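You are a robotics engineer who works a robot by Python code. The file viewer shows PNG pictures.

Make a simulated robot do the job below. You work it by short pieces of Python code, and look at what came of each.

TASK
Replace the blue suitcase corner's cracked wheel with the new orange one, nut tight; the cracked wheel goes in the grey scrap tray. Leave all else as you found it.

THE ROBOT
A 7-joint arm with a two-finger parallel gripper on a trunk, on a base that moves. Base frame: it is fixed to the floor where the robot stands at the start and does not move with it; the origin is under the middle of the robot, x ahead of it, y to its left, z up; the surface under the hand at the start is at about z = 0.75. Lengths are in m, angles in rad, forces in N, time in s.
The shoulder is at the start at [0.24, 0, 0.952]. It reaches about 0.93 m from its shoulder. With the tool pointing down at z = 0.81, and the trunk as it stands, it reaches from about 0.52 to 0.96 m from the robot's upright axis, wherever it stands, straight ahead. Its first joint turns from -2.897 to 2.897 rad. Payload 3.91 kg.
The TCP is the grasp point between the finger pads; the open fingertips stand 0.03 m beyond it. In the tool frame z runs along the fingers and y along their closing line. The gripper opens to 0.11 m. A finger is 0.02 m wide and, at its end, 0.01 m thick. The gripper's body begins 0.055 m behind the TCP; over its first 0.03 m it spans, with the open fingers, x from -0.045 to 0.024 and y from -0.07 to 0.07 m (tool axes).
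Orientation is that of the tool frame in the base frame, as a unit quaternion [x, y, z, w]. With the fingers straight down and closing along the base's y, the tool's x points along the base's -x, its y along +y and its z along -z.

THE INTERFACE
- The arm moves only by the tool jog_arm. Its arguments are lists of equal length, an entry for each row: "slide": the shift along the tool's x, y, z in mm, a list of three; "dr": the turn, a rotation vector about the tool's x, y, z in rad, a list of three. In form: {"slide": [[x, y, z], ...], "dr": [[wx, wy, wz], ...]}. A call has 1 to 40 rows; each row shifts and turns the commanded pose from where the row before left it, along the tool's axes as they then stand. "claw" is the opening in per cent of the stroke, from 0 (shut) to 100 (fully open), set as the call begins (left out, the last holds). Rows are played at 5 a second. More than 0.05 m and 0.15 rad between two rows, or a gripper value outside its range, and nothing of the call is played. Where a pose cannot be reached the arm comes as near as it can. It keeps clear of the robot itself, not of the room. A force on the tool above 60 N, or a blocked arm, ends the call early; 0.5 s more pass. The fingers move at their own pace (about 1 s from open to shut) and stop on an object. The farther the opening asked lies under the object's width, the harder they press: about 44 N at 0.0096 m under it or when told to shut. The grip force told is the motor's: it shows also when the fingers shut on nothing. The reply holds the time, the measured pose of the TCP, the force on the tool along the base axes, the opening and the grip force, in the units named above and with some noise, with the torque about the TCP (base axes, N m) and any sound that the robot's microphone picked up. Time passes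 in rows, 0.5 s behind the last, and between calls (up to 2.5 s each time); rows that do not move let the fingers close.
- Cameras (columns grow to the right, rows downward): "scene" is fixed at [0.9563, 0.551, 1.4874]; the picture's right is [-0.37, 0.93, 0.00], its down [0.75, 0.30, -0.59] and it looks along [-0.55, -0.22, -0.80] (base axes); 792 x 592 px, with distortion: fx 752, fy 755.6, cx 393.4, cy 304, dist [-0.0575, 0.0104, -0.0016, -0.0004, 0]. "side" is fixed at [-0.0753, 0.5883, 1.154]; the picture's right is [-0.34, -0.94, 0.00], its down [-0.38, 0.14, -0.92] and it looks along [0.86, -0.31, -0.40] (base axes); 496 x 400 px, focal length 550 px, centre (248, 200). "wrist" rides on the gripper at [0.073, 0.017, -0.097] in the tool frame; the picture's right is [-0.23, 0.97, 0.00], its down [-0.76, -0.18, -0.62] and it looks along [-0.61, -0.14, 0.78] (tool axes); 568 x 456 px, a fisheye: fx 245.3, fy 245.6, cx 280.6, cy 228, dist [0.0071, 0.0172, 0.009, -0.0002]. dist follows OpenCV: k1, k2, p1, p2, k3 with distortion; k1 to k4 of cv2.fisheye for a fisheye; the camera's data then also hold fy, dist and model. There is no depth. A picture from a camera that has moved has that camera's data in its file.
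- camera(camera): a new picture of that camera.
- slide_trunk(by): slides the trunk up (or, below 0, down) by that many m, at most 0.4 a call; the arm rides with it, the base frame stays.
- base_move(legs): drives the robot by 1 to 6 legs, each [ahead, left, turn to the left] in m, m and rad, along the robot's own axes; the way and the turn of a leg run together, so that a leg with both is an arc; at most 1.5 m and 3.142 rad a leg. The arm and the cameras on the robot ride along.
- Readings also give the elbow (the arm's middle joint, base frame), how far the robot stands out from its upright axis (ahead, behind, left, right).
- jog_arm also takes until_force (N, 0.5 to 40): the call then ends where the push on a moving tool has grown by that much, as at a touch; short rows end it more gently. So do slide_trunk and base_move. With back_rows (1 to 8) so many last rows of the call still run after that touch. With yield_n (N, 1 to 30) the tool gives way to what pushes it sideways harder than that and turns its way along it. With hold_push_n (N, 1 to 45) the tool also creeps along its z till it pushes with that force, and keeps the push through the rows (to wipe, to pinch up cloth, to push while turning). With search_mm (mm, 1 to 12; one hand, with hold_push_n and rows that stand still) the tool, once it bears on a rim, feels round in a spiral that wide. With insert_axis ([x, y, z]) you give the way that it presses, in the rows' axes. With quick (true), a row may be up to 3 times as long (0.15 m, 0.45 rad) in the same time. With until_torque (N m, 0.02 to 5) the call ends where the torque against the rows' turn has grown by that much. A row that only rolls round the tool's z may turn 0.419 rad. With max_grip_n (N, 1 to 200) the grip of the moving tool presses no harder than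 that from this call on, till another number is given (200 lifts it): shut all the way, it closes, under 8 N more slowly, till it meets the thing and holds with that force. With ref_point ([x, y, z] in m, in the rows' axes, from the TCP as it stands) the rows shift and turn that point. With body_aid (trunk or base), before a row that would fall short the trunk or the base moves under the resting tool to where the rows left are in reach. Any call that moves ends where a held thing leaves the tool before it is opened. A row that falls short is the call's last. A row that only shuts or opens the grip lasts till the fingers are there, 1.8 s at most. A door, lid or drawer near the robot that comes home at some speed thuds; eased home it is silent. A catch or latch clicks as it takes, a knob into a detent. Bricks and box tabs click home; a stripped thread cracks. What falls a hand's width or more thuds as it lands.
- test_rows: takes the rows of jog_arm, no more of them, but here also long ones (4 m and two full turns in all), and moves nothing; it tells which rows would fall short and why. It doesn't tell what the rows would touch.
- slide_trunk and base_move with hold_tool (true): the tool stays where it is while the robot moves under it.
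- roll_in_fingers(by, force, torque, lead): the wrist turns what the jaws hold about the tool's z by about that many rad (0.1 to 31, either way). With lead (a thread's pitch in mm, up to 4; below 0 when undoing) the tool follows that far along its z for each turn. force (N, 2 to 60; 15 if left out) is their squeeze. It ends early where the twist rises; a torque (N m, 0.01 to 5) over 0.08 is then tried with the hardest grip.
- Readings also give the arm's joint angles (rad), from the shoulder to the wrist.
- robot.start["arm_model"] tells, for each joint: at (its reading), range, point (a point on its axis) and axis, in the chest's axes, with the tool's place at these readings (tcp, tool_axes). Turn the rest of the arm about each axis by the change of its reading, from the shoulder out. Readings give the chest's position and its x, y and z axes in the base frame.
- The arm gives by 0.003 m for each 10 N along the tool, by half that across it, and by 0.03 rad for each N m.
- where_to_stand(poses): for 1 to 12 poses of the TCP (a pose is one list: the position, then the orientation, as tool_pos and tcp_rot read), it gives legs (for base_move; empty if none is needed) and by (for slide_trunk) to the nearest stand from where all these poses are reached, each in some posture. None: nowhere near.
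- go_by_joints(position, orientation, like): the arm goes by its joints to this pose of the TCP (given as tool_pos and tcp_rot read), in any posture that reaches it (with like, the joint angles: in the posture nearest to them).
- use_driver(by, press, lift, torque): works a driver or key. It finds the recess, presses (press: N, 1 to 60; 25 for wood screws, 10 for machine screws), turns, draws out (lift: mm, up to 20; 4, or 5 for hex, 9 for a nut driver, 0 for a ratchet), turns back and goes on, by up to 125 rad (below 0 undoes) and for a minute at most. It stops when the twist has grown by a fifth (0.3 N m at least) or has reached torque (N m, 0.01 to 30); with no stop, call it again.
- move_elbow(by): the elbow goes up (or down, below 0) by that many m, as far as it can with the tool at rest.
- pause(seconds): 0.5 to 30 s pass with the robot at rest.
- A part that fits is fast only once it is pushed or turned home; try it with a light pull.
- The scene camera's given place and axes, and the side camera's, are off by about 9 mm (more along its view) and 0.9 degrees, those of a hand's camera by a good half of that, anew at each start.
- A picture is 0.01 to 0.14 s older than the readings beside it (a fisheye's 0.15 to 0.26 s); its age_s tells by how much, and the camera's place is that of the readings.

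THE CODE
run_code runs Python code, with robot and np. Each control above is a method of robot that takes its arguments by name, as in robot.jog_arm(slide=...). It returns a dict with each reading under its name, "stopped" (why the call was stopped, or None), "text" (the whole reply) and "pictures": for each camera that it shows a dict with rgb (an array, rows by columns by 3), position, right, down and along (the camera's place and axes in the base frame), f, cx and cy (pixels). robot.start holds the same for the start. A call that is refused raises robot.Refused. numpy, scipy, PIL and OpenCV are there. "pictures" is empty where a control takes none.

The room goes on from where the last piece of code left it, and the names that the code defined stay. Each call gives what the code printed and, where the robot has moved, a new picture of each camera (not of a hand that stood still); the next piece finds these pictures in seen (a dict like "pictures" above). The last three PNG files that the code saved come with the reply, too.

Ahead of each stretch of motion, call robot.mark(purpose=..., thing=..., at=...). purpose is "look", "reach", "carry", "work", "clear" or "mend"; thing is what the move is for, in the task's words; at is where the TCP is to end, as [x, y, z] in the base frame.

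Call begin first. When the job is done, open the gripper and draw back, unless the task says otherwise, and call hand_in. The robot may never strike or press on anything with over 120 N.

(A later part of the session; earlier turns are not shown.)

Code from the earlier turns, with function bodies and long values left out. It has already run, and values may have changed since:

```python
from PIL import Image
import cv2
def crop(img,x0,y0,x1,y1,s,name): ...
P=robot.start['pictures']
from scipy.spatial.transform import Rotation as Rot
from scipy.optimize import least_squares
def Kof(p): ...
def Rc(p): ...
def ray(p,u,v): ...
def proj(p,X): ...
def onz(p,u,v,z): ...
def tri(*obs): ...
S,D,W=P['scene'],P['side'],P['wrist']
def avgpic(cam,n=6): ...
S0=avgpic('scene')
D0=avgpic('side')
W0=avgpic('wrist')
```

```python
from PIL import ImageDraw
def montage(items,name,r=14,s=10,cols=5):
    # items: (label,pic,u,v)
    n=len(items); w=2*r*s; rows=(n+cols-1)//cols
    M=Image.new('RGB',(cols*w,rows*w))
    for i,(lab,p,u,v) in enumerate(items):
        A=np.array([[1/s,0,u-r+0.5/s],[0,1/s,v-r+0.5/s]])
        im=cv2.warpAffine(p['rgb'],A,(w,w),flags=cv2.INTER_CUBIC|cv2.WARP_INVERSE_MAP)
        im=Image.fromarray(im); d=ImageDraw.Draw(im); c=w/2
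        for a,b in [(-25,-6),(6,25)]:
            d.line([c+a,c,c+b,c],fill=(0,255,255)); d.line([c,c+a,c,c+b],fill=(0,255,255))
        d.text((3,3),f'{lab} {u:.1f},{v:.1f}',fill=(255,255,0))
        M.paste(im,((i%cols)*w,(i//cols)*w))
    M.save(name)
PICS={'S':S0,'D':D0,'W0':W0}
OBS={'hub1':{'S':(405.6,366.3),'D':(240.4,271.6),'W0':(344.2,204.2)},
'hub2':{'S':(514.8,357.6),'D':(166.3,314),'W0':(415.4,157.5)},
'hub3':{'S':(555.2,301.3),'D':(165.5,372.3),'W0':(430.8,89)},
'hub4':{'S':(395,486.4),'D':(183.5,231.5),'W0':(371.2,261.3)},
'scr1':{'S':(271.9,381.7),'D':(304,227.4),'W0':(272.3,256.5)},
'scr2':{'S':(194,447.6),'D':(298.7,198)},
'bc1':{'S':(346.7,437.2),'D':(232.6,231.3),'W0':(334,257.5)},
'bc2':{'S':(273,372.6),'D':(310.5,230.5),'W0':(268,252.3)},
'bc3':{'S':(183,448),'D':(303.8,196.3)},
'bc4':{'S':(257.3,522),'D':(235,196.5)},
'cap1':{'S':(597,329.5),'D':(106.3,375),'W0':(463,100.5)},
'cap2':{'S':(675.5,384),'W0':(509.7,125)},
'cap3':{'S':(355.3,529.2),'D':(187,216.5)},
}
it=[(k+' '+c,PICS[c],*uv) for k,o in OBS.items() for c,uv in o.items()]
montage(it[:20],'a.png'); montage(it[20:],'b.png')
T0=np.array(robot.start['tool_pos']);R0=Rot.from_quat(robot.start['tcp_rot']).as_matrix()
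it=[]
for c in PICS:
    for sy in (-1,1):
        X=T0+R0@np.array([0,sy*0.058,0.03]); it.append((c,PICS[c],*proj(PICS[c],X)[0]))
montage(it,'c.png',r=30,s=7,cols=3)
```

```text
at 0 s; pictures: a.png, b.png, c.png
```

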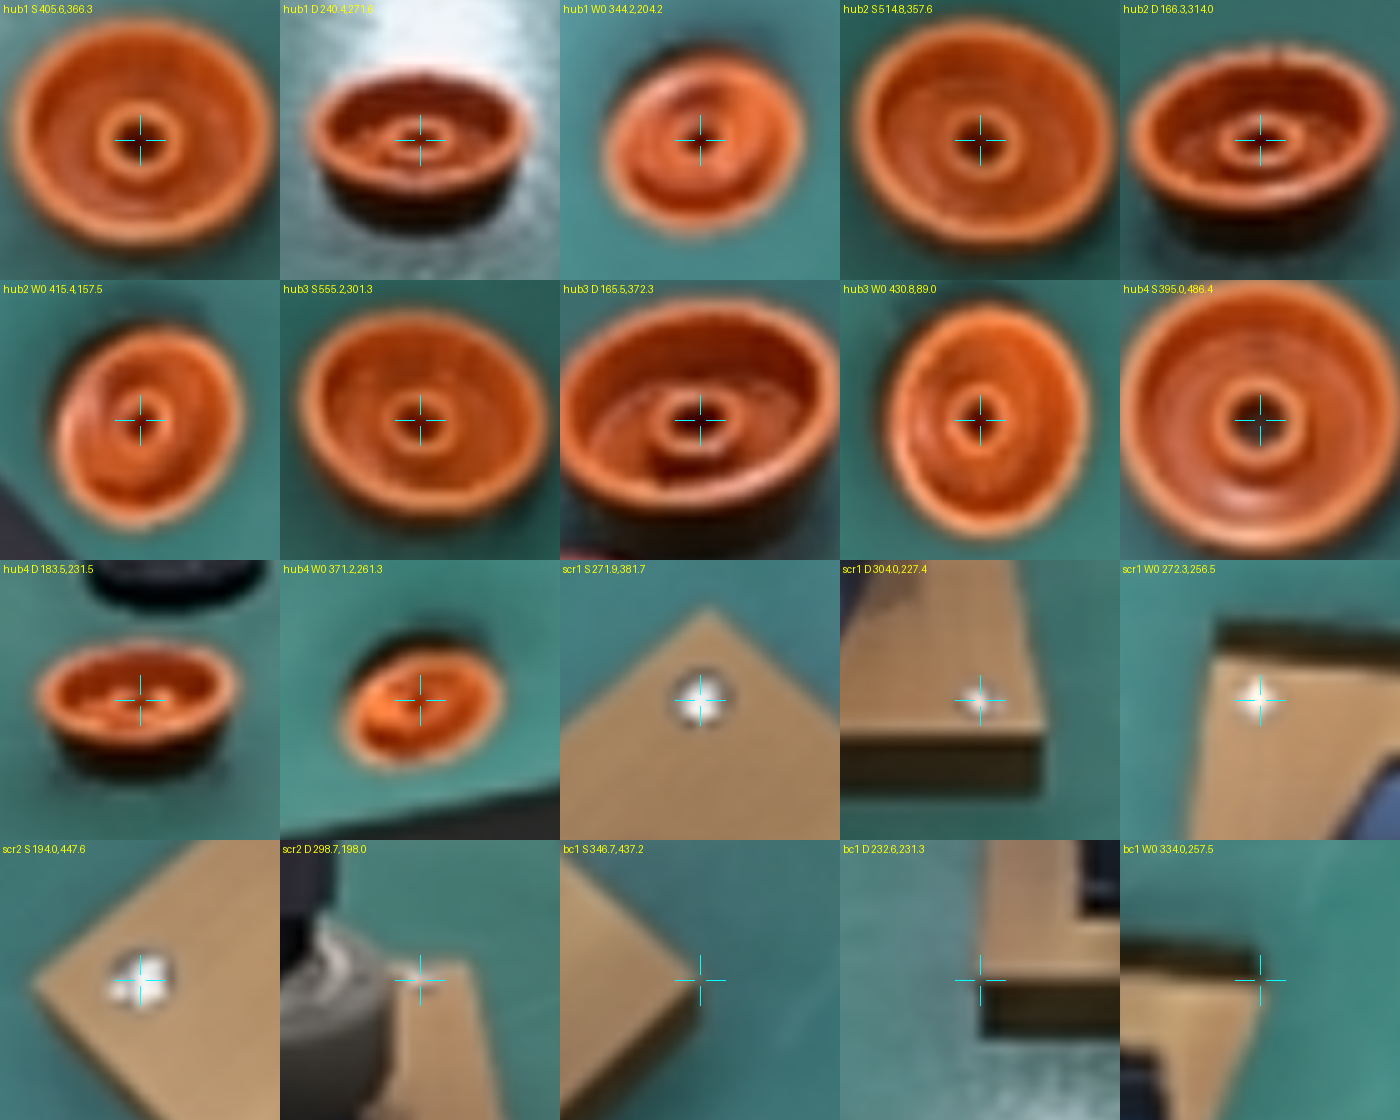

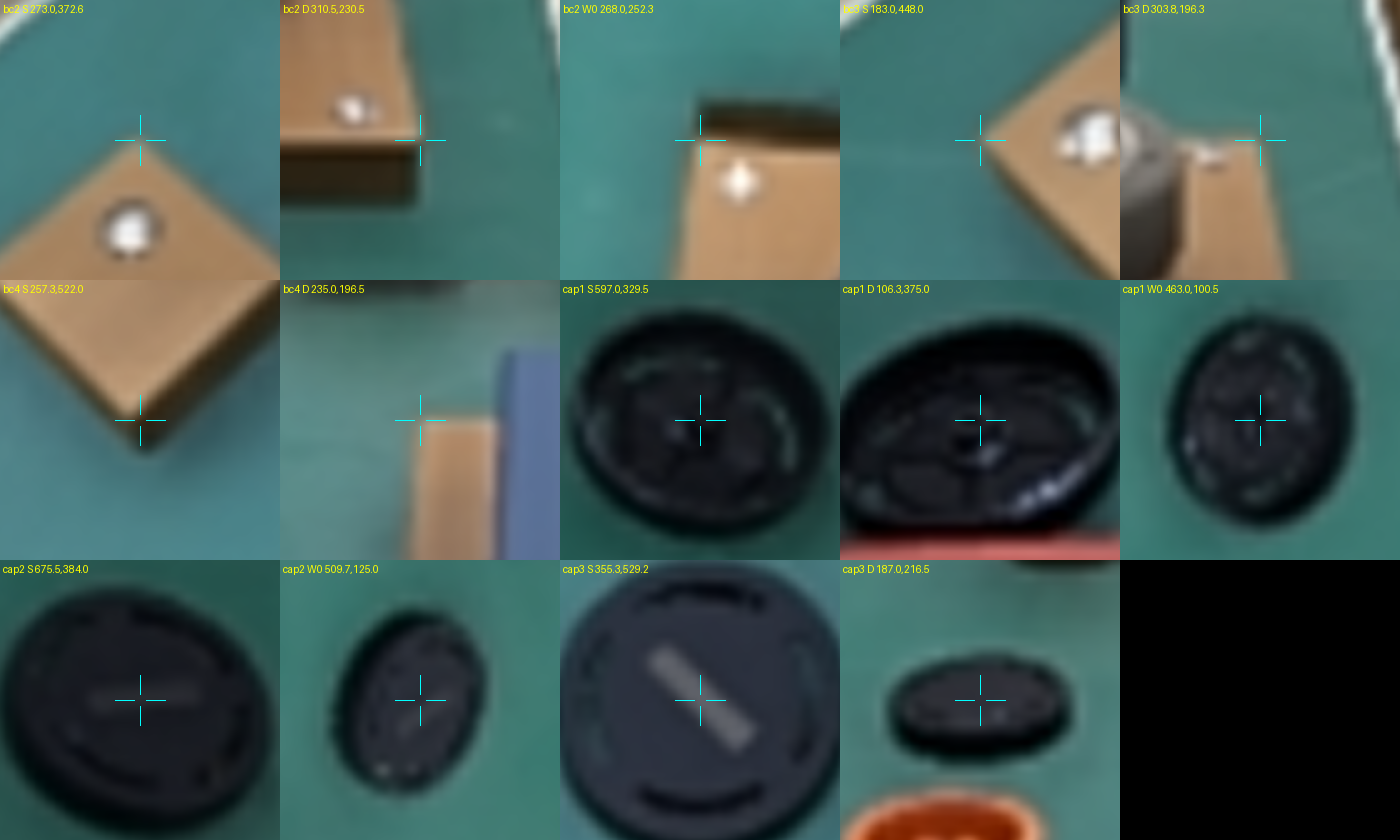

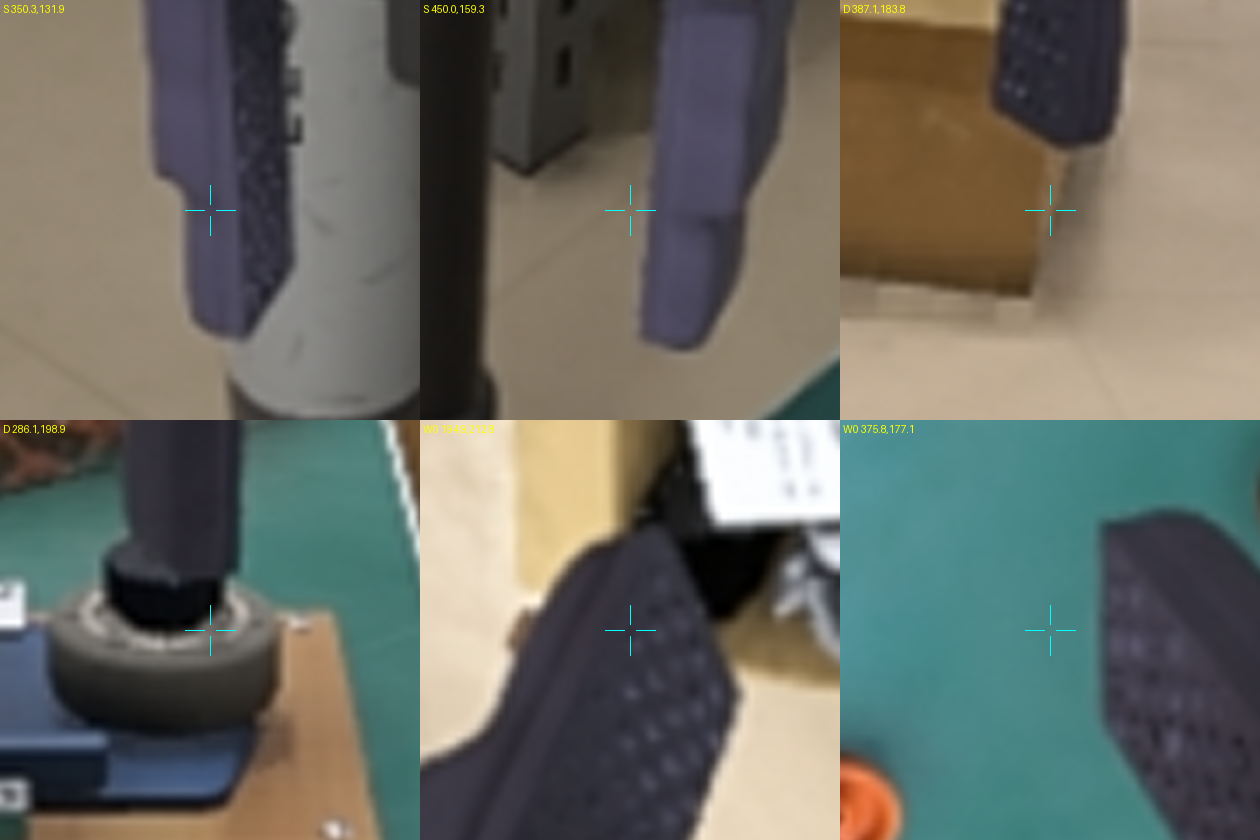

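```python
print([x[2:] for x in it])
cw=it[4][2:]
OBS['bc4']['D']=(234.4,196.2);OBS['bc4']['S']=(257.1,522.2);OBS['cap2']={'S':(675.8,383.8),'W0':(509.2,125.4)};OBS['cap3']['D']=(187,216.3)
del OBS['cap1']
TOOL={'S':(T0,R0),'D':(T0,R0),'W0':(T0,R0)}
# (pic, tool pose, sx, y, uv)
FOBS=[('W0',1,-.055,(cw[0]+30/7,cw[1]-107/7)),('W0',-1,-.055,(cw[0]+111/7,cw[1]+62/7)),('W0',1,.055,(382.9,161.4)),('W0',-1,.055,(383.4,190.2)),
('S',-1,-.055,(355.0,150.6)),('S',1,-.055,(362.3,140.2)),('S',-1,.055,(451.4,178.2)),
('D',1,-.055,(389.7,175.2)),('D',-1,-.055,(378.8,169.2)),('D',1,.055,(290.1,191.0))]
def corr(p,c):
    q=dict(p); R=Rc(p); R2=R@Rot.from_rotvec(c[3:]).as_matrix()
    q['position']=np.array(p['position'])+R@c[:3]; q['right'],q['down'],q['along']=R2.T; return q
SAMEZ=[['hub1','hub2','hub3','hub4'],['bc1','bc2','bc3','bc4'],['scr1','scr2']]
def BA(verbose=True):
    global CAL,PTS,FP,COV
    names=list(OBS)
    x0=np.r_[np.zeros(18),0.01,0.03,0.0,np.concatenate([tri(*[(PICS[c],*uv) for c,uv in OBS[k].items()])[0] for k in names])]
    def res(x,lab=False):
        C={'S':x[:6],'D':x[6:12],'W':x[12:18]}; r=[];L=[]
        Q={k:corr(p,C[k[0]]) for k,p in PICS.items()}
        X={k:x[21+3*i:24+3*i] for i,k in enumerate(names)}
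        for k in names:
            for c,uv in OBS[k].items():
                e=proj(Q[c],X[k])[0]-uv; r+=list(e/0.35); L.append((k,c,e))
        for c,sx,y,uv in FOBS:
            T,R=TOOL[c]; e=proj(Q[c],T+R@np.array([sx*x[18],y+np.sign(y)*x[20],x[19]]))[0]-uv; r+=list(e/0.7); L.append(('f',c,e))
        for g in SAMEZ:
            z=np.array([X[k][2] for k in g]); r+=list((z-z.mean())/0.0002)
        r+=list(x[:6]/[.006,.006,.009,.01,.01,.01])+list(x[6:12]/[.006,.006,.009,.01,.01,.01])+list(x[12:18]/[.004,.004,.005,.007,.007,.007])
        r+=[(x[18]-.01)/.001,(x[19]-.03)/.001,x[20]/.0007]
        return L if lab else np.array(r)
    s=least_squares(res,x0,x_scale=0.01); x=s.x
    COV=np.linalg.inv(s.jac.T@s.jac); sd=np.sqrt(np.diag(COV))
    CAL={'S':x[:6],'D':x[6:12],'W':x[12:18]}; PTS={k:x[21+3*i:24+3*i] for i,k in enumerate(names)}; FP=x[18:21]
    print('cost',2*s.cost,len(s.fun)-len(x)); print(CAL,FP)
    for i,k in enumerate(names): print(k,PTS[k],sd[21+3*i:24+3*i])
    if verbose:
        for l in res(x,True):
            if np.abs(l[2]).max()>0.7: print(l)
BA()
def cal(p,k): return corr(p,CAL[k])
Sc,Dc,Wc=cal(S0,'S'),cal(D0,'D'),cal(W0,'W')
print('nut top',tri((Sc,249.7,414.8),(Dc,279.4,188.5)))
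print('new wheel',onz(Dc,99.3,94.3,PTS['hub1'][2]+0.004))
```

```text
[(np.float64(350.30602833630167), np.float64(131.91441738666032)), (np.float64(450.0145933690788), np.float64(159.2709522421898)), (np.float64(387.1213012829783), np.float64(183.81130302717904)), (np.float64(286.08552028845), np.float64(198.86813189219265)), (np.float64(194.90854178538177), np.float64(212.84898298510885)), (np.float64(375.84324998926513), np.float64(177.05346160175975))]
cost 24.368732696650778 56
{'S': array([-0.0032, -0.0078,  0.0011,  0.0079, -0.0039, -0.0036]), 'D': array([ 0.004 ,  0.0049,  0.0019, -0.0106, -0.0041,  0.0081]), 'W': array([-0.0057,  0.0002,  0.0027, -0.0048, -0.0012, -0.0028])} [0.0097 0.0299 0.0007]
hub1 [0.5196 0.3829 0.7591] [0.0012 0.0009 0.0019]
hub2 [0.4608 0.4959 0.7591] [0.001  0.0014 0.0019]
hub3 [0.3639 0.518  0.7591] [0.0009 0.0015 0.0019]
hub4 [0.6591 0.4268 0.7591] [0.0022 0.0013 0.0019]
scr1 [0.5982 0.2522 0.7633] [0.0018 0.0011 0.0019]
scr2 [0.7022 0.2132 0.7632] [0.0025 0.0015 0.0019]
bc1 [0.6279 0.3579 0.7622] [0.0019 0.001  0.0019]
bc2 [0.5868 0.2473 0.7624] [0.0017 0.0011 0.0019]
bc3 [0.7068 0.2019 0.7623] [0.0025 0.0016 0.0019]
bc4 [0.7486 0.314  0.7624] [0.0028 0.0013 0.0019]
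cap2 [0.4237 0.6769 0.7563] [0.0013 0.0027 0.0021]
cap3 [0.7154 0.4068 0.7559] [0.0026 0.0014 0.0021]
nut top (array([0.6623, 0.2665, 0.8049]), [0.0004, 0.0004])
new wheel [1.6056 0.4512 0.7631]
at 0 s; pictures: none, as the robot has not moved
```

```python
ang=np.radians(-20.3); U=np.array([np.cos(ang),np.sin(ang),0]); N=np.array([-np.sin(ang),np.cos(ang),0])
def un(X): return np.array([X@U,X@N,X[2]])
def xy(u,n,z=0): return u*U+n*N+np.array([0,0,z])
AX=np.array([0.6623,0.2665,0.805]); print('axle',un(AX))
def s5(X,Y): return (170+X/5-.5,350+Y/5-.5)
def d6(X,Y): return (140+X/6-.5,150+Y/6-.5)
for a,b in [((728,370),(668,385)),((395,672),(668,240)),((618,288),(790,400))]:
    X,e=tri((Sc,*s5(*a)),(Dc,*d6(*b))); print('wall',un(X),e)
for a,b in [((585,366),(103,318)),((660,412),(14,320)),((601,501),(45,263)),((522,447),(117.5,261))]:
    X,e=tri((Sc,*a),(Dc,*b)); print('tray',X,un(X),e)
for uv in [(275,30),(312,171),(371,399)]: print('edge',un(onz(Dc,*uv,0.75)))
for uv in [(678,19),(400,246),(0,575)]: print('edge',un(onz(Sc,*uv,0.75)))
for uv in [(144,31),(0,133)]: print('back edge',un(onz(Dc,*uv,0.75)))
def circ(c,r,z,n=90):
    t=np.linspace(0,2*np.pi,n); return np.c_[c[0]+r*np.cos(t),c[1]+r*np.sin(t),np.full(n,z)]
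def overlay(p,curves,box,s,name=None,dots=True):
    x0,y0,x1,y1=box
    im=Image.fromarray(p['rgb'][y0:y1,x0:x1]).resize(((x1-x0)*s,(y1-y0)*s),Image.BICUBIC); d=ImageDraw.Draw(im)
    cols=[(255,0,0),(0,255,0),(0,255,255),(255,255,0),(255,0,255),(255,255,255)]
    for i,c in enumerate(curves):
        q=(proj(p,c)-[x0,y0]+.5)*s
        for a in q: d.ellipse([a[0]-1,a[1]-1,a[0]+1,a[1]+1],fill=cols[i%6])
    if name: im.save(name)
    return im
cs=[circ(AX,.014,.805),circ(AX,.014,.793),circ(AX,.020,.793),circ(AX,.0275,.788),circ(AX,.0275,.776)]
overlay(Sc,cs,(215,390,290,460),12,'a.png');overlay(Dc,cs,(235,175,315,240),12,'b.png')

# motion helpers
LAST=robot.start
def Rdown(yaw): return Rot.from_euler('z',yaw).as_matrix()@np.diag([-1.,1,-1])
def pose(r=None):
    r=r or LAST; return np.array(r['tool_pos']),Rot.from_quat(r['tcp_rot']).as_matrix()
def yawof(R): return np.arctan2(-R[1,0],-R[0,0])
CMD=[T0.copy(),R0.copy()]
def rows_from(path,start=None):
    T,R=start or CMD; sl=[];dr=[]
    for T2,R2 in path:
        sl.append((R.T@(T2-T)*1000).tolist()); dr.append(Rot.from_matrix(R.T@R2).as_rotvec().tolist()); T,R=T2,R2
    return sl,dr
def mkpath(pts,R1=None,step=0.035,astep=0.13,start=None,blend=0.03,rspan=(0,1)):
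    T,R=start or CMD
    if R1 is None: R1=R
    Pp=[np.array(T)]+[np.array(p,float) for p in pts]; dense=[Pp[0]]
    for i in range(1,len(Pp)-1):
        a,b,c=Pp[i-1:i+2]; la=np.linalg.norm(b-a); lc=np.linalg.norm(c-b)
        p0=b+(a-b)/la*min(blend,la/2); p2=b+(c-b)/lc*min(blend,lc/2)
        for t in np.linspace(0,1,12): dense.append((1-t)**2*p0+2*t*(1-t)*b+t*t*p2)
    dense.append(Pp[-1]); dense=np.array(dense)
    L=np.r_[0,np.cumsum(np.linalg.norm(np.diff(dense,axis=0),axis=1)+1e-12)]
    rv=Rot.from_matrix(R.T@R1).as_rotvec()
    n=int(max(1,np.ceil(1.25*L[-1]/step),np.ceil(1.25*np.linalg.norm(rv)/astep/(rspan[1]-rspan[0]))))
    out=[]
    for t in np.arange(1,n+1)/n:
        f=t-0.25*np.sin(2*np.pi*t)/(2*np.pi)
        g=np.clip((f-rspan[0])/(rspan[1]-rspan[0]),0,1)
        out.append((np.array([np.interp(f*L[-1],L,dense[:,k]) for k in range(3)]),R@Rot.from_rotvec(rv*g).as_matrix()))
    return out
def show(r):
    global LAST
    if 'tool_pos' in r: LAST=r
    print(r['text']); print('stopped:',r['stopped'])
    if 'tool_pos' in r:
        T,R=pose(r); print('yaw deg',np.degrees(yawof(R)).round(2),'z axis',R[:,2])
def go(path,**kw):
    sl,dr=rows_from(path); r=robot.jog_arm(slide=sl,dr=dr,**kw); show(r)
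    CMD[:]=[path[-1][0].copy(),path[-1][1].copy()] if not r['stopped'] else list(pose(r))
    return r
def test(path):
    sl,dr=rows_from(path); print(len(sl),robot.test_rows(slide=sl,dr=dr)['text'])
test(mkpath([[AX[0],AX[1],0.88],[AX[0],AX[1],0.82]],Rdown(ang)))
test(mkpath([[0.54,0.60,0.88],[0.54,0.60,0.79]],Rdown(ang)))
```

```text
axle [0.5287 0.4797 0.805 ]
wall [0.4829 0.5258 0.7825] [0.0003, 0.0003]
wall [0.5756 0.5259 0.783 ] [0.0002, 0.0002]
wall [0.4839 0.4935 0.7781] [0.0009, 0.0009]
tray [0.4539 0.5707 0.7772] [0.2277 0.6927 0.7772] [0.0027, 0.0027]
tray [0.4821 0.662  0.7793] [0.2225 0.7882 0.7793] [0.0009, 0.0009]
tray [0.6035 0.6264 0.7769] [0.3487 0.7969 0.7769] [0.0003, 0.0003]
tray [0.5757 0.5358 0.7763] [0.3541 0.7023 0.7763] [0.0002, 0.0002]
edge [2.8864 0.396  0.75  ]
edge [0.7437 0.4047 0.75  ]
edge [0.1338 0.408  0.75  ]
edge [-0.5023  0.4115  0.75  ]
edge [0.218  0.4067 0.75  ]
edge [0.8025 0.4038 0.75  ]
back edge [2.8919 1.1238 0.75  ]
back edge [1.0107 1.139  0.75  ]
13 every row is in reach
15 every row is in reach
at 0 s; pictures: scene, wrist, side, a.png, b.png
```

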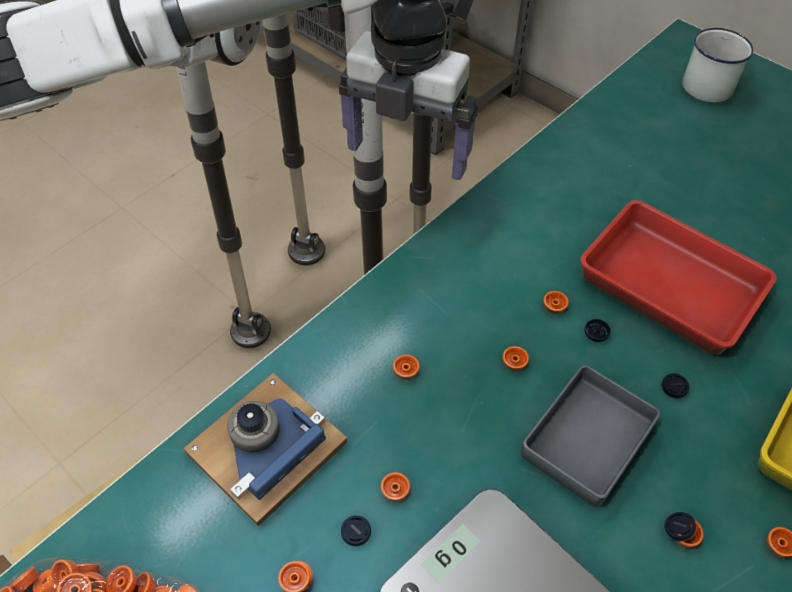

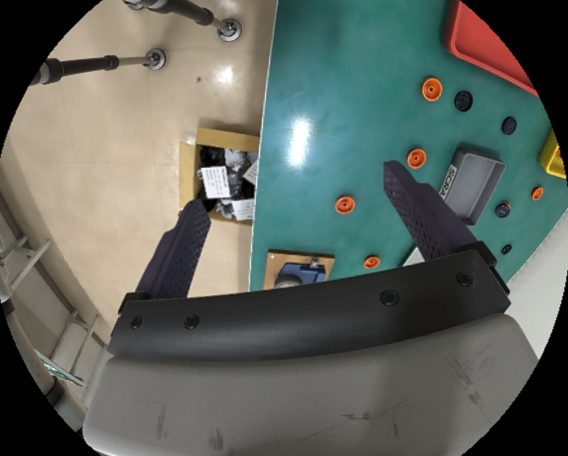

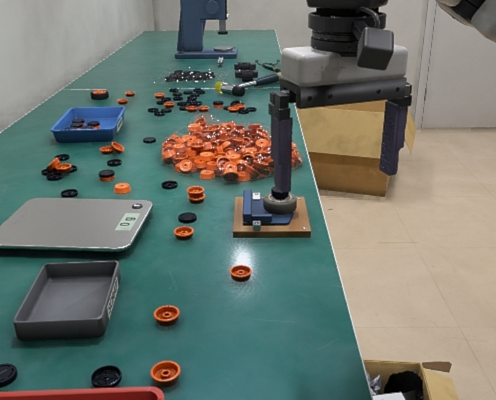

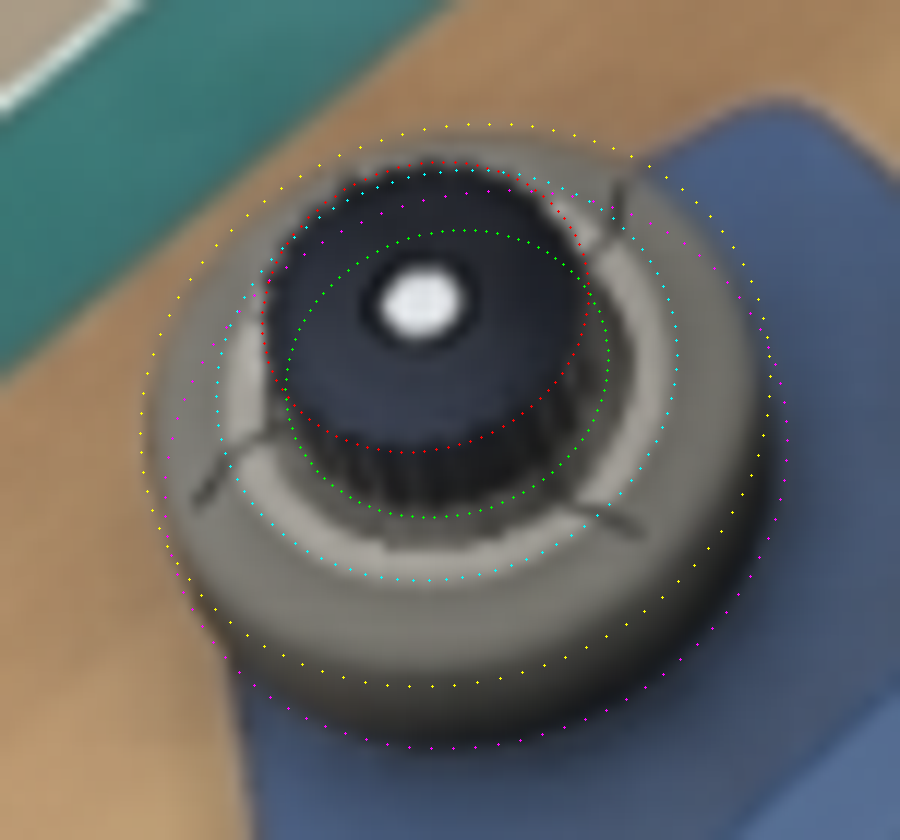

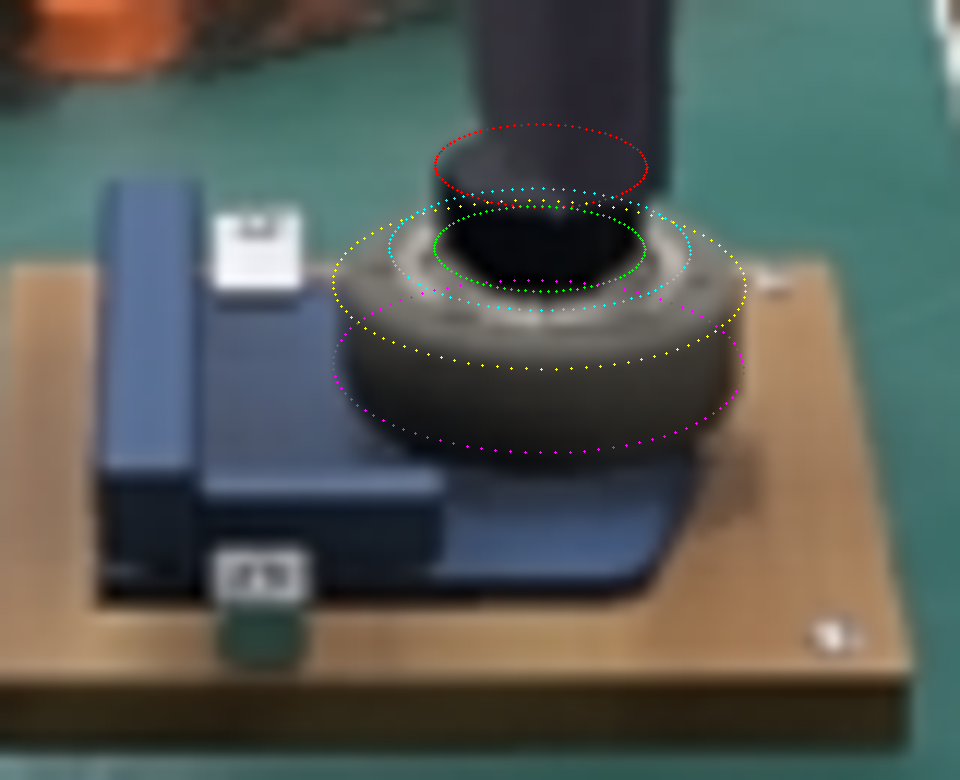

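```python
robot.mark(purpose='reach',thing='nut',at=[0.6623,0.2665,0.825])
r=go(mkpath([[AX[0]-0.01,AX[1],0.90],[AX[0],AX[1],0.862]],Rdown(ang),step=0.04),claw=40)
S1=avgpic('scene',4);D1=avgpic('side',4);W1=avgpic('wrist',4); r1=r
crop(W1['rgb'],180,110,420,300,6,'a.png')
crop(D1['rgb'],220,110,340,240,8,'b.png')
crop(S1['rgb'],150,300,360,530,5,'c.png')
```

```text
clock: 2.8
tool_pos: [0.6605, 0.266, 0.8615]
tcp_rot: [0.174, 0.985, 0.001, -0.002]
ft_force: [0.9, 0.7, -0.6]
wrist_torque: [0.02, -0.01, -0.01]
finger_gap: 0.044
finger_force: 0.1
joint angles: [0.335, 1.728, -1.41, 1.763, -1.377, 1.695, -1.339]
elbow: [0.5865, -0.0835, 1.0117]
joints allow a turn about the tool's z of: [4.363, -1.571]
trunk travel left (down, up): [-0.467, 0.215]
robot x, y, heading: [0.0003, -0.0015, 0.002]
stands out: [0.71, 0.34, 0.34, 0.34]
chest position: [0.1395, 0.0002, 0.9523]
chest axes: [[1.0, 0.0, 0.0002], [0.0, 1.0, 0.0001], [-0.0002, -0.0001, 1.0]]
stopped: None
yaw deg -20.04 z axis [-0.0036  0.0027 -1.    ]
at 3 s; pictures: scene, wrist, side, a.png, b.png, c.png
```

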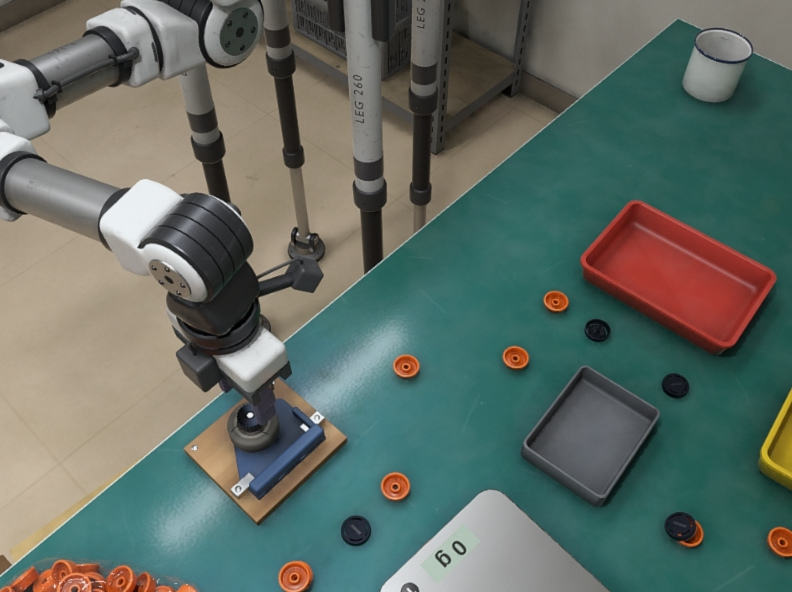

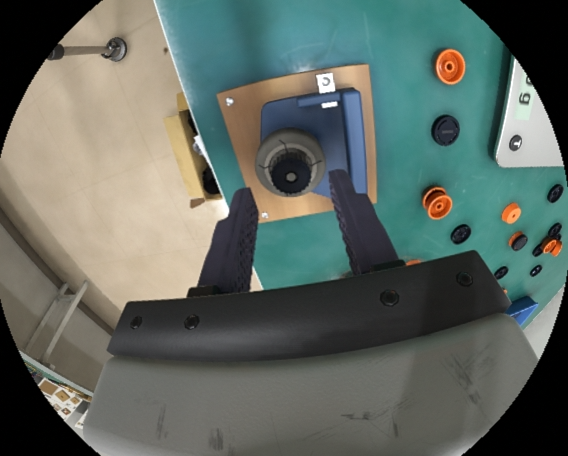

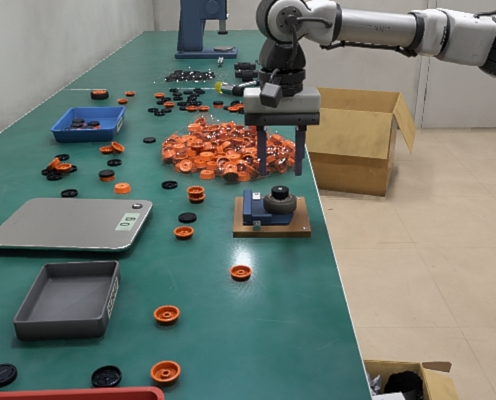

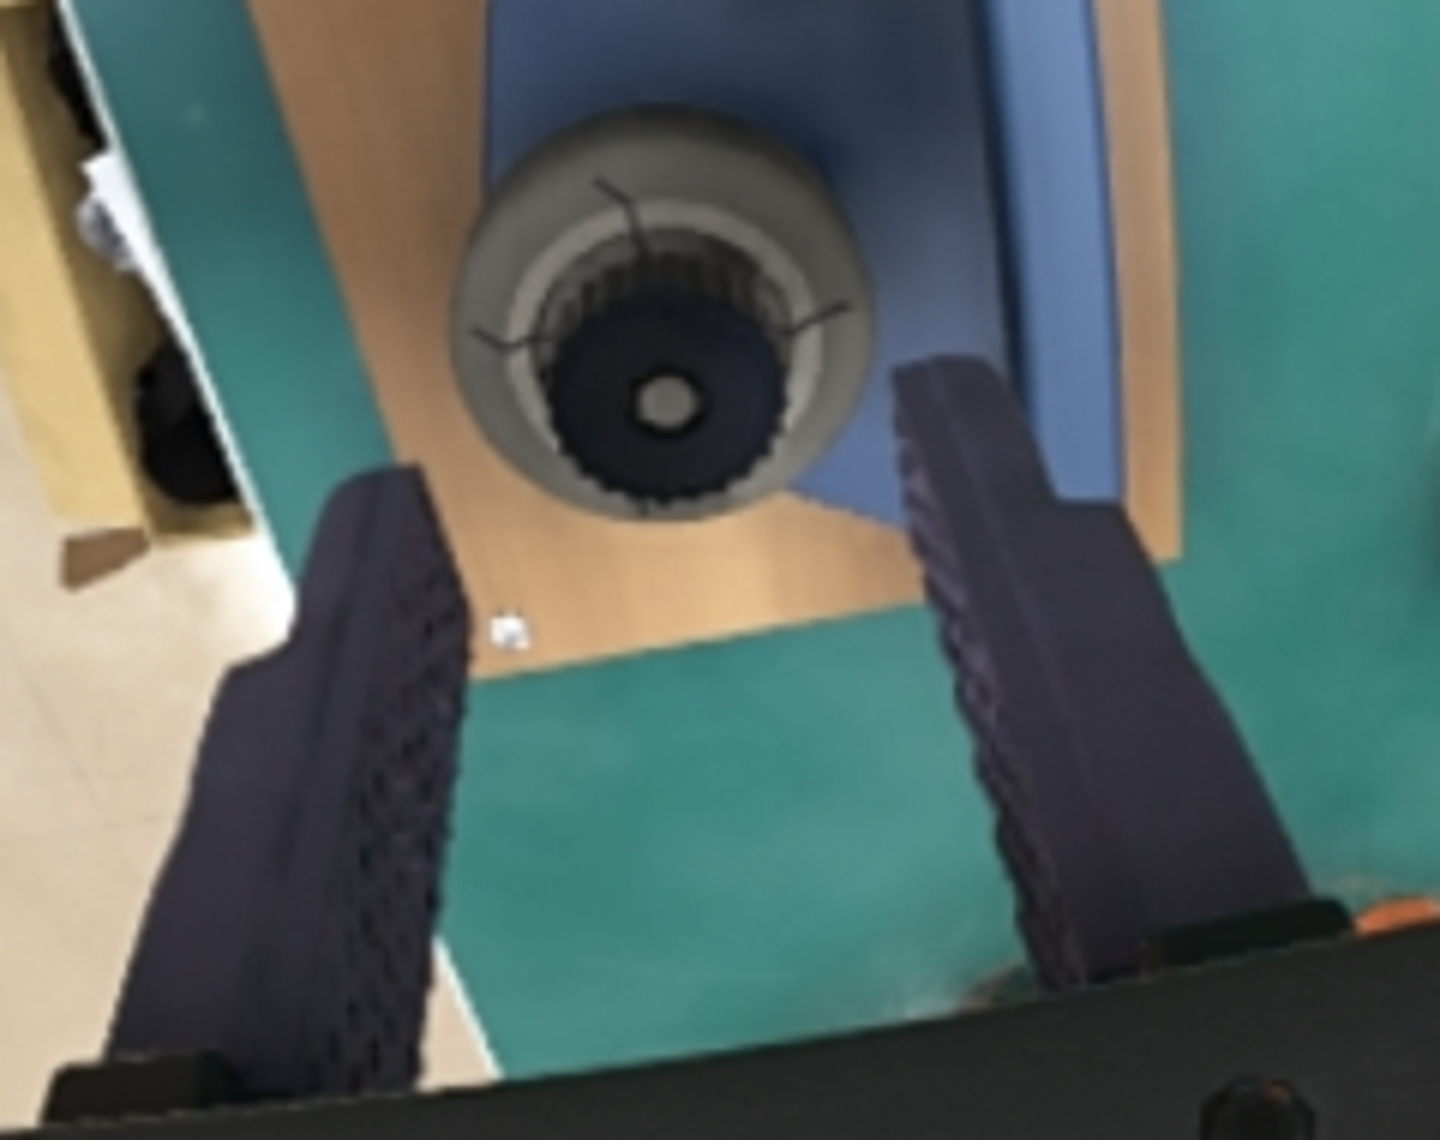

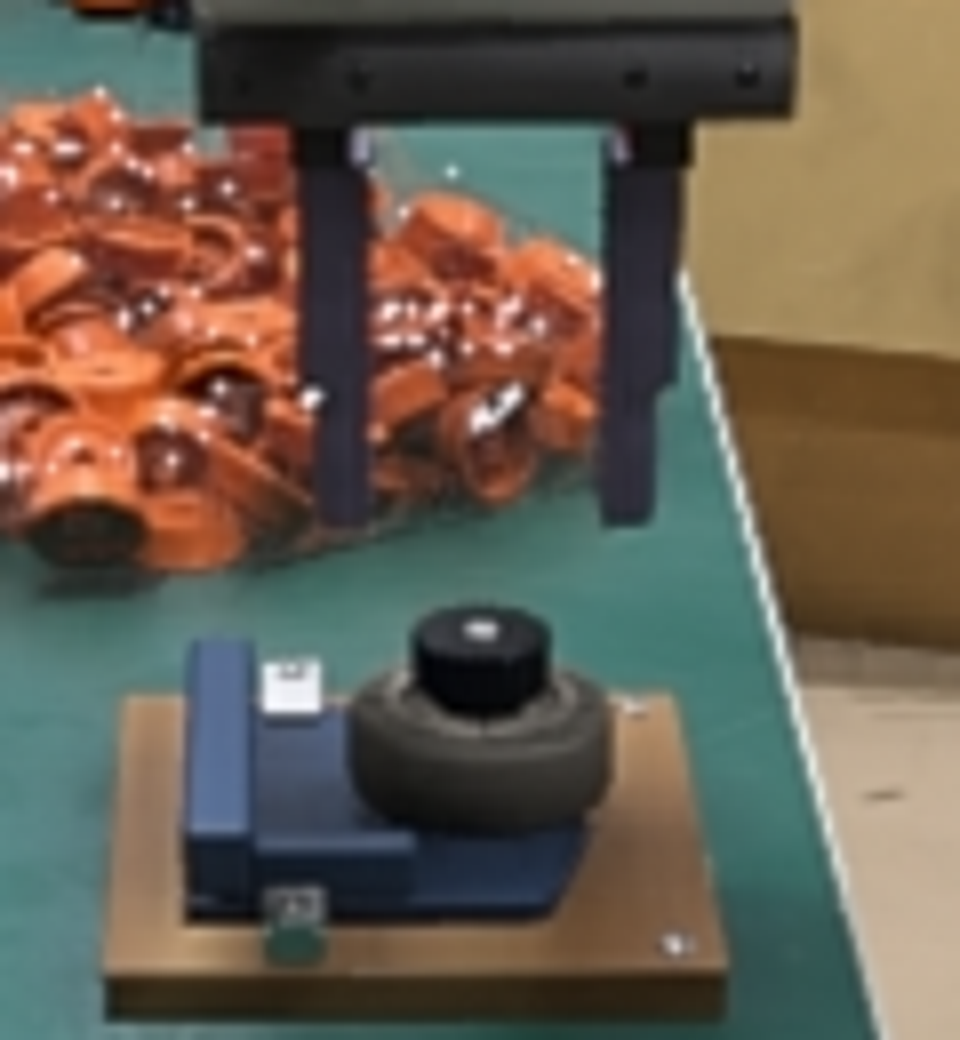

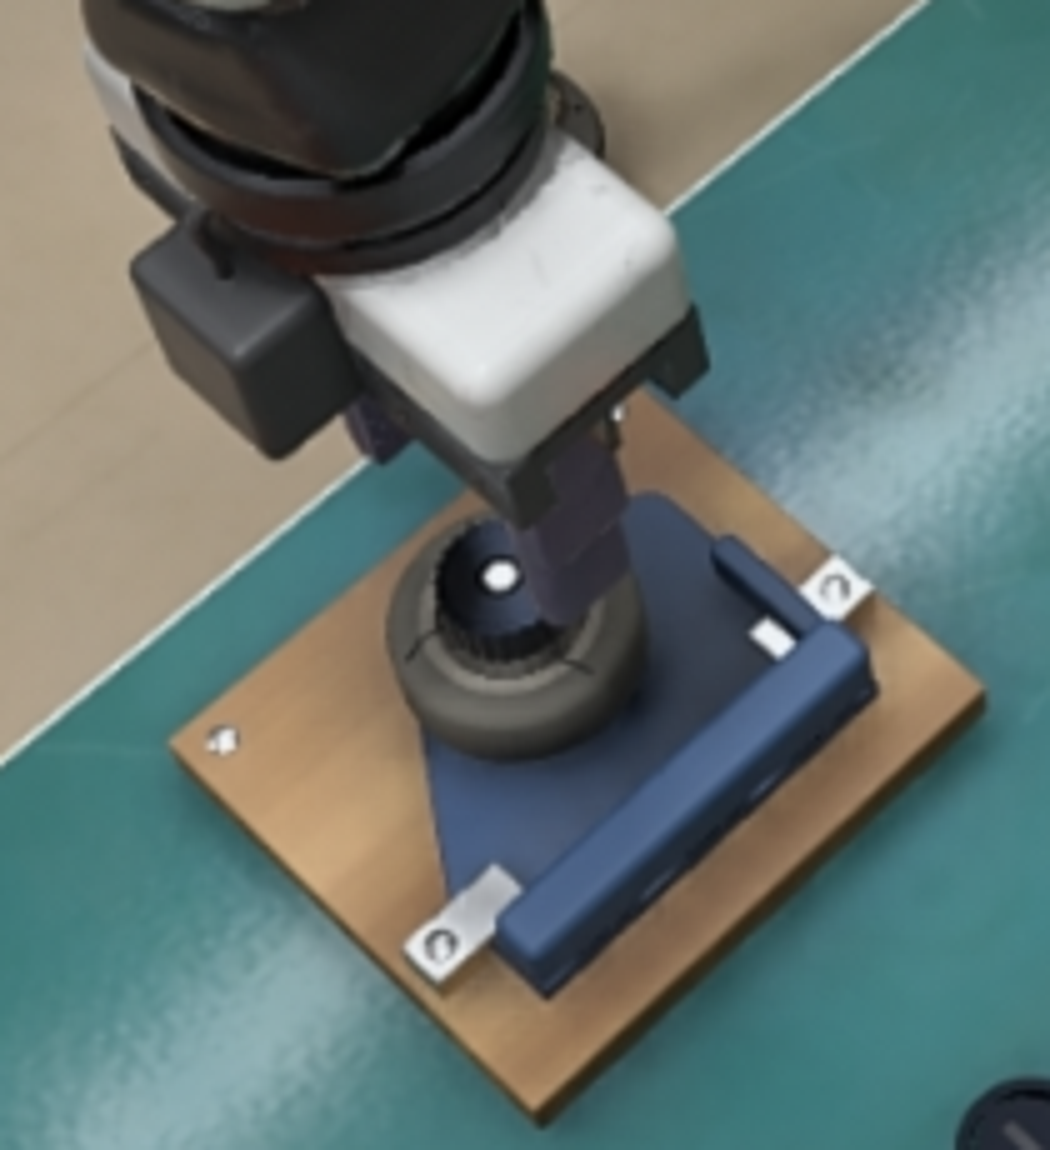

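```python
CAMT=np.array([0.073,0.017,-0.097])
RCT=R0.T@Rc(W0)
def toolof(p):
    R=Rc(p)@RCT.T; u_,s_,v_=np.linalg.svd(R); R=u_@v_
    return np.array(p['position'])-R@CAMT,R
print(R0.T@(W0['position']-T0), RCT)
print(toolof(W1),pose(r1), toolof(seen['wrist']))
PICS.update({'W1':W1,'D1':D1,'S1':S1})
for k in ['W1','D1','S1']: TOOL[k]=toolof(W1)
Wc=cal(W1,'W')
new={'axle':(290.6,176.5),'scr1':(229.3,101.2),'scr2':(264.2,214.7),'bc1':(369.3,63.5),'bc2':(216.5,93.5),'bc4':(376.5,202.3),'hub4':(449.3,66.5),'cap3':(445.8,130)}
it=[(k,W1,*uv) for k,uv in new.items()]+[('axle',D1,279.7,188.1),('axle',S0,249.6,414.7),('cl',W1,325,81.5),('cl',S0,316.5,417.2),('f',W1,180+416/6-.5,110+462/6-.5),('f',W1,180+472/6-.5,110+612/6-.5),('f',W1,180+892/6-.5,110+367/6-.5),('f',D1,220+600/8-.5,110+527/8-.5),('f',D1,220+368/8-.5,110+527/8-.5)]
montage(it,'a.png')
for k in new:
    if k in PTS: print(k,proj(Wc,PTS[k]),new[k])
```

```text
[ 0.0728  0.0169 -0.0965] [[-0.2275 -0.7629 -0.605 ]
 [ 0.9738 -0.1767 -0.1433]
 [ 0.0025 -0.6218  0.7832]]
(array([0.6625, 0.2672, 0.8614]), array([[-0.9397,  0.342 , -0.0036],
       [ 0.342 ,  0.9397,  0.0051],
       [ 0.0051,  0.0036, -1.    ]])) (array([0.6605, 0.266 , 0.8615]), array([[-0.9395,  0.3426, -0.0036],
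       [ 0.3426,  0.9395,  0.0027],
       [ 0.0043,  0.0013, -1.    ]])) (array([0.6625, 0.2672, 0.8614]), array([[-0.9397,  0.342 , -0.0036],
       [ 0.342 ,  0.9397,  0.0051],
       [ 0.0051,  0.0036, -1.    ]]))
scr1 [[226.9767  98.562 ]] (229.3, 101.2)
scr2 [[262.7896 213.2209]] (264.2, 214.7)
bc1 [[365.5459  60.2331]] (369.3, 63.5)
bc2 [[213.5119  90.9244]] (216.5, 93.5)
bc4 [[375.7441 200.0219]] (376.5, 202.3)
hub4 [[447.8352  63.2519]] (449.3, 66.5)
cap3 [[444.8029 127.9998]] (445.8, 130)
at 3 s; pictures: a.png
```

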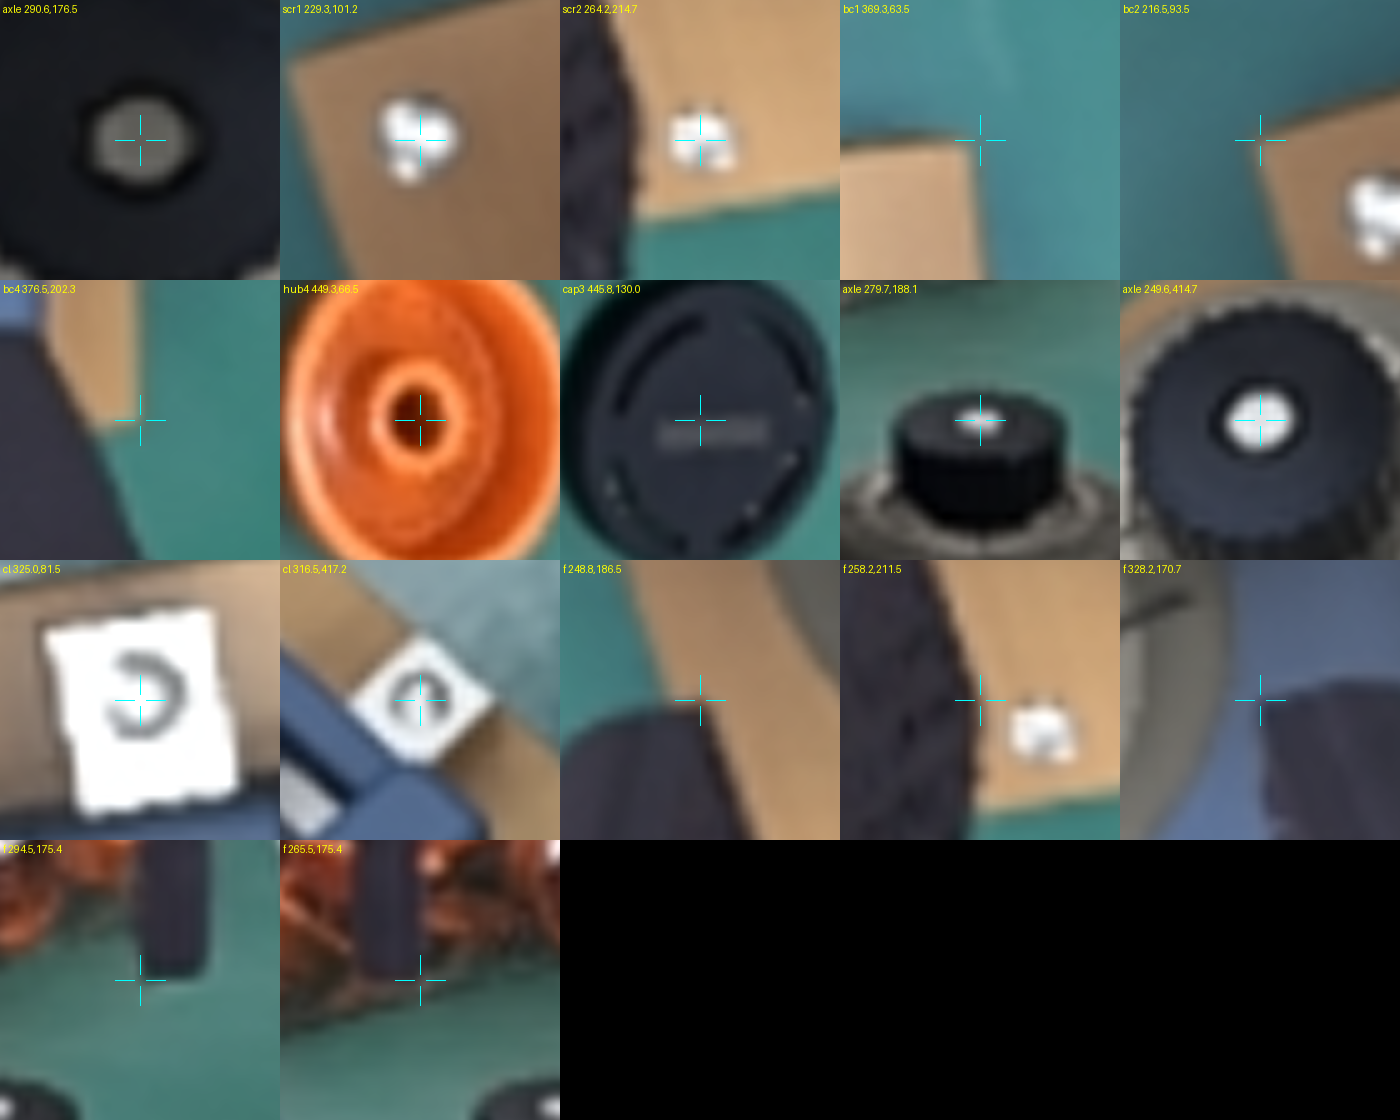

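```python
a_=np.radians(13.2); e_=np.arctan2(0.6225,0.7826)
rt=np.array([-np.sin(a_),np.cos(a_),0]); al=np.array([-np.cos(a_)*np.sin(e_),-np.sin(a_)*np.sin(e_),np.cos(e_)]); RCT=np.array([rt,np.cross(al,rt),al]).T
CAMT=np.array([0.0729,0.0171,-0.0966]); print(RCT)
for k in ['W0','S','D']: TOOL[k]=toolof(W0)
for k in ['W1','S1','D1']: TOOL[k]=toolof(W1)
print(TOOL['W0'],TOOL['W1'])
new={'scr1':(229.1,101.1),'scr2':(264.4,214.8),'bc1':(368.2,63.3),'bc2':(216.1,93.5),'bc4':(376.4,202.5),'hub4':(449.0,66.3),'cap3':(447.0,131.2)}
for k,uv in new.items(): OBS[k]['W1']=uv
OBS['axle']={'W1':(290.6,176.4),'D1':(279.7,188.1),'S':(249.6,414.7)}
OBS['cl']={'W1':(325,81),'S':(316.5,417.2)}
FOBS+=[('W1',1,-.022,(249.4,186.2)),('W1',-1,-.022,(258.2,211.3)),('W1',1,.022,(328.2,170.7)),('D1',1,-.022,(294.4,175.4)),('D1',1,.022,(265.6,175.4))]
CMDS={'0':(np.array([0.379,0.325,0.966]),Rdown(0)),'1':tuple(CMD)}
def sid(k): return k[1:] or '0'
def BA(verbose=True):
    global CAL,PTS,FP,TP,QQ
    names=list(OBS); ids=sorted({sid(k) for k in PICS}); o=21+6*len(ids)
    x0=np.r_[np.zeros(18),0.01,0.03,0.0,np.zeros(6*len(ids)),np.concatenate([tri(*[(PICS[c],*uv) for c,uv in OBS[k].items()])[0] for k in names])]
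    def res(x,lab=False):
        C={'S':x[:6],'D':x[6:12],'W':x[12:18]}; r=[];L=[]; tp={}
        for j,i in enumerate(ids):
            d=x[21+6*j:27+6*j]; T,R=TOOL['W'+i]; tp[i]=(T+d[:3],Rot.from_rotvec(d[3:]).as_matrix()@R); r+=list(d/[.0006,.0006,.0006,.002,.002,.002])
        Q={}
        for k,p in PICS.items():
            if k[0]=='W':
                T,R=tp[sid(k)]; p=dict(p); p['position']=T+R@CAMT; p['right'],p['down'],p['along']=(R@RCT).T
            Q[k]=corr(p,C[k[0]])
        X={k:x[o+3*i:o+3+3*i] for i,k in enumerate(names)}
        for k in names:
            for c,uv in OBS[k].items():
                e=proj(Q[c],X[k])[0]-uv; r+=list(e/0.3); L.append((k,c,e))
        for c,sx,y,uv in FOBS:
            T,R=tp[sid(c)]; e=proj(Q[c],T+R@np.array([sx*x[18],y+np.sign(y)*x[20],x[19]]))[0]-uv; r+=list(e/0.5); L.append(('f',c,e))
        for g in SAMEZ:
            z=np.array([X[k][2] for k in g]); r+=list((z-z.mean())/0.0002)
        r+=list(x[:6]/[.006,.006,.009,.01,.01,.01])+list(x[6:12]/[.006,.006,.009,.01,.01,.01])+list(x[12:18]/[.004,.004,.005,.007,.007,.007])
        r+=[(x[18]-.01)/.001,(x[19]-.03)/.0005,x[20]/.0007]
        return (L,tp,Q) if lab else np.array(r)
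    s=least_squares(res,x0,x_scale=0.01); x=s.x
    sd=np.sqrt(np.diag(np.linalg.inv(s.jac.T@s.jac)))
    CAL={'S':x[:6],'D':x[6:12],'W':x[12:18]}; PTS={k:x[o+3*i:o+3+3*i] for i,k in enumerate(names)}; FP=x[18:21]
    print('cost',2*s.cost,len(s.fun)-len(x)); print(CAL,FP); print(x[21:o].reshape(-1,6))
    for i,k in enumerate(names): print(k,PTS[k],sd[o+3*i:o+3+3*i])
    L,TP,QQ=res(x,True)
    for l in L:
        if np.abs(l[2]).max()>0.6: print(l)
BA()
T,R=TP['1']; print('axle in tool',R.T@(PTS['axle']-T), T, CMD[0])
AX=PTS['axle']; z=AX[2]
overlay(QQ['W1'],[circ(AX,.0138,z-.001),circ(AX,.0138,z-.012),circ(AX,.020,z-.012),circ(AX,.027,z-.018),circ(AX,.027,z-.029),circ(AX,.003,z)],(240,115,345,215),12,'a.png')
```

```text
[[-0.2284 -0.7619 -0.6061]
 [ 0.9736 -0.1787 -0.1422]
 [ 0.     -0.6225  0.7826]]
(array([0.3795, 0.3248, 0.9662]), array([[-1.    , -0.0009,  0.0005],
       [-0.0009,  1.    , -0.0022],
       [-0.0005, -0.0022, -1.    ]])) (array([0.6622, 0.267 , 0.8617]), array([[-0.94  ,  0.3411, -0.0057],
       [ 0.3411,  0.94  ,  0.0036],
       [ 0.0066,  0.0014, -1.    ]]))
cost 48.953096234034604 84
{'S': array([-0.0022, -0.008 , -0.0042,  0.0064, -0.0056, -0.0041]), 'D': array([ 0.0045,  0.0057, -0.0011, -0.0092, -0.0054,  0.0087]), 'W': array([-0.0062,  0.0001,  0.0021, -0.0061, -0.0007, -0.0056])} [0.0096 0.03   0.001 ]
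[[ 0.0003  0.      0.0002  0.0011 -0.0007 -0.0008]
 [-0.0002  0.     -0.0002 -0.001   0.0006  0.0004]]
hub1 [0.5209 0.383  0.7582] [0.0006 0.0006 0.0009]
hub2 [0.4617 0.4966 0.7582] [0.0007 0.0008 0.0009]
hub3 [0.3642 0.5187 0.7581] [0.0008 0.0009 0.0009]
hub4 [0.6611 0.4273 0.7582] [0.0008 0.0007 0.0009]
scr1 [0.6001 0.2515 0.7626] [0.0006 0.0006 0.0009]
scr2 [0.7048 0.2124 0.7625] [0.0008 0.0007 0.0009]
bc1 [0.63   0.3581 0.7615] [0.0007 0.0006 0.0009]
bc2 [0.5888 0.2467 0.7618] [0.0006 0.0006 0.0009]
bc3 [0.7095 0.201  0.7617] [0.0009 0.0008 0.0009]
bc4 [0.7514 0.3138 0.7618] [0.0009 0.0007 0.0009]
cap2 [0.424  0.6787 0.755 ] [0.0011 0.0013 0.0013]
cap3 [0.7181 0.4076 0.756 ] [0.0009 0.0008 0.001 ]
axle [0.6645 0.2657 0.8049] [0.0007 0.0006 0.0009]
cl [0.6254 0.3206 0.7713] [0.0006 0.0006 0.0011]
('f', 'W1', array([0.1936, 0.8052]))
axle in tool [-0.0031 -0.0004  0.0566] [0.662  0.267  0.8615] [0.6623 0.2665 0.862 ]
at 3 s; pictures: a.png
```

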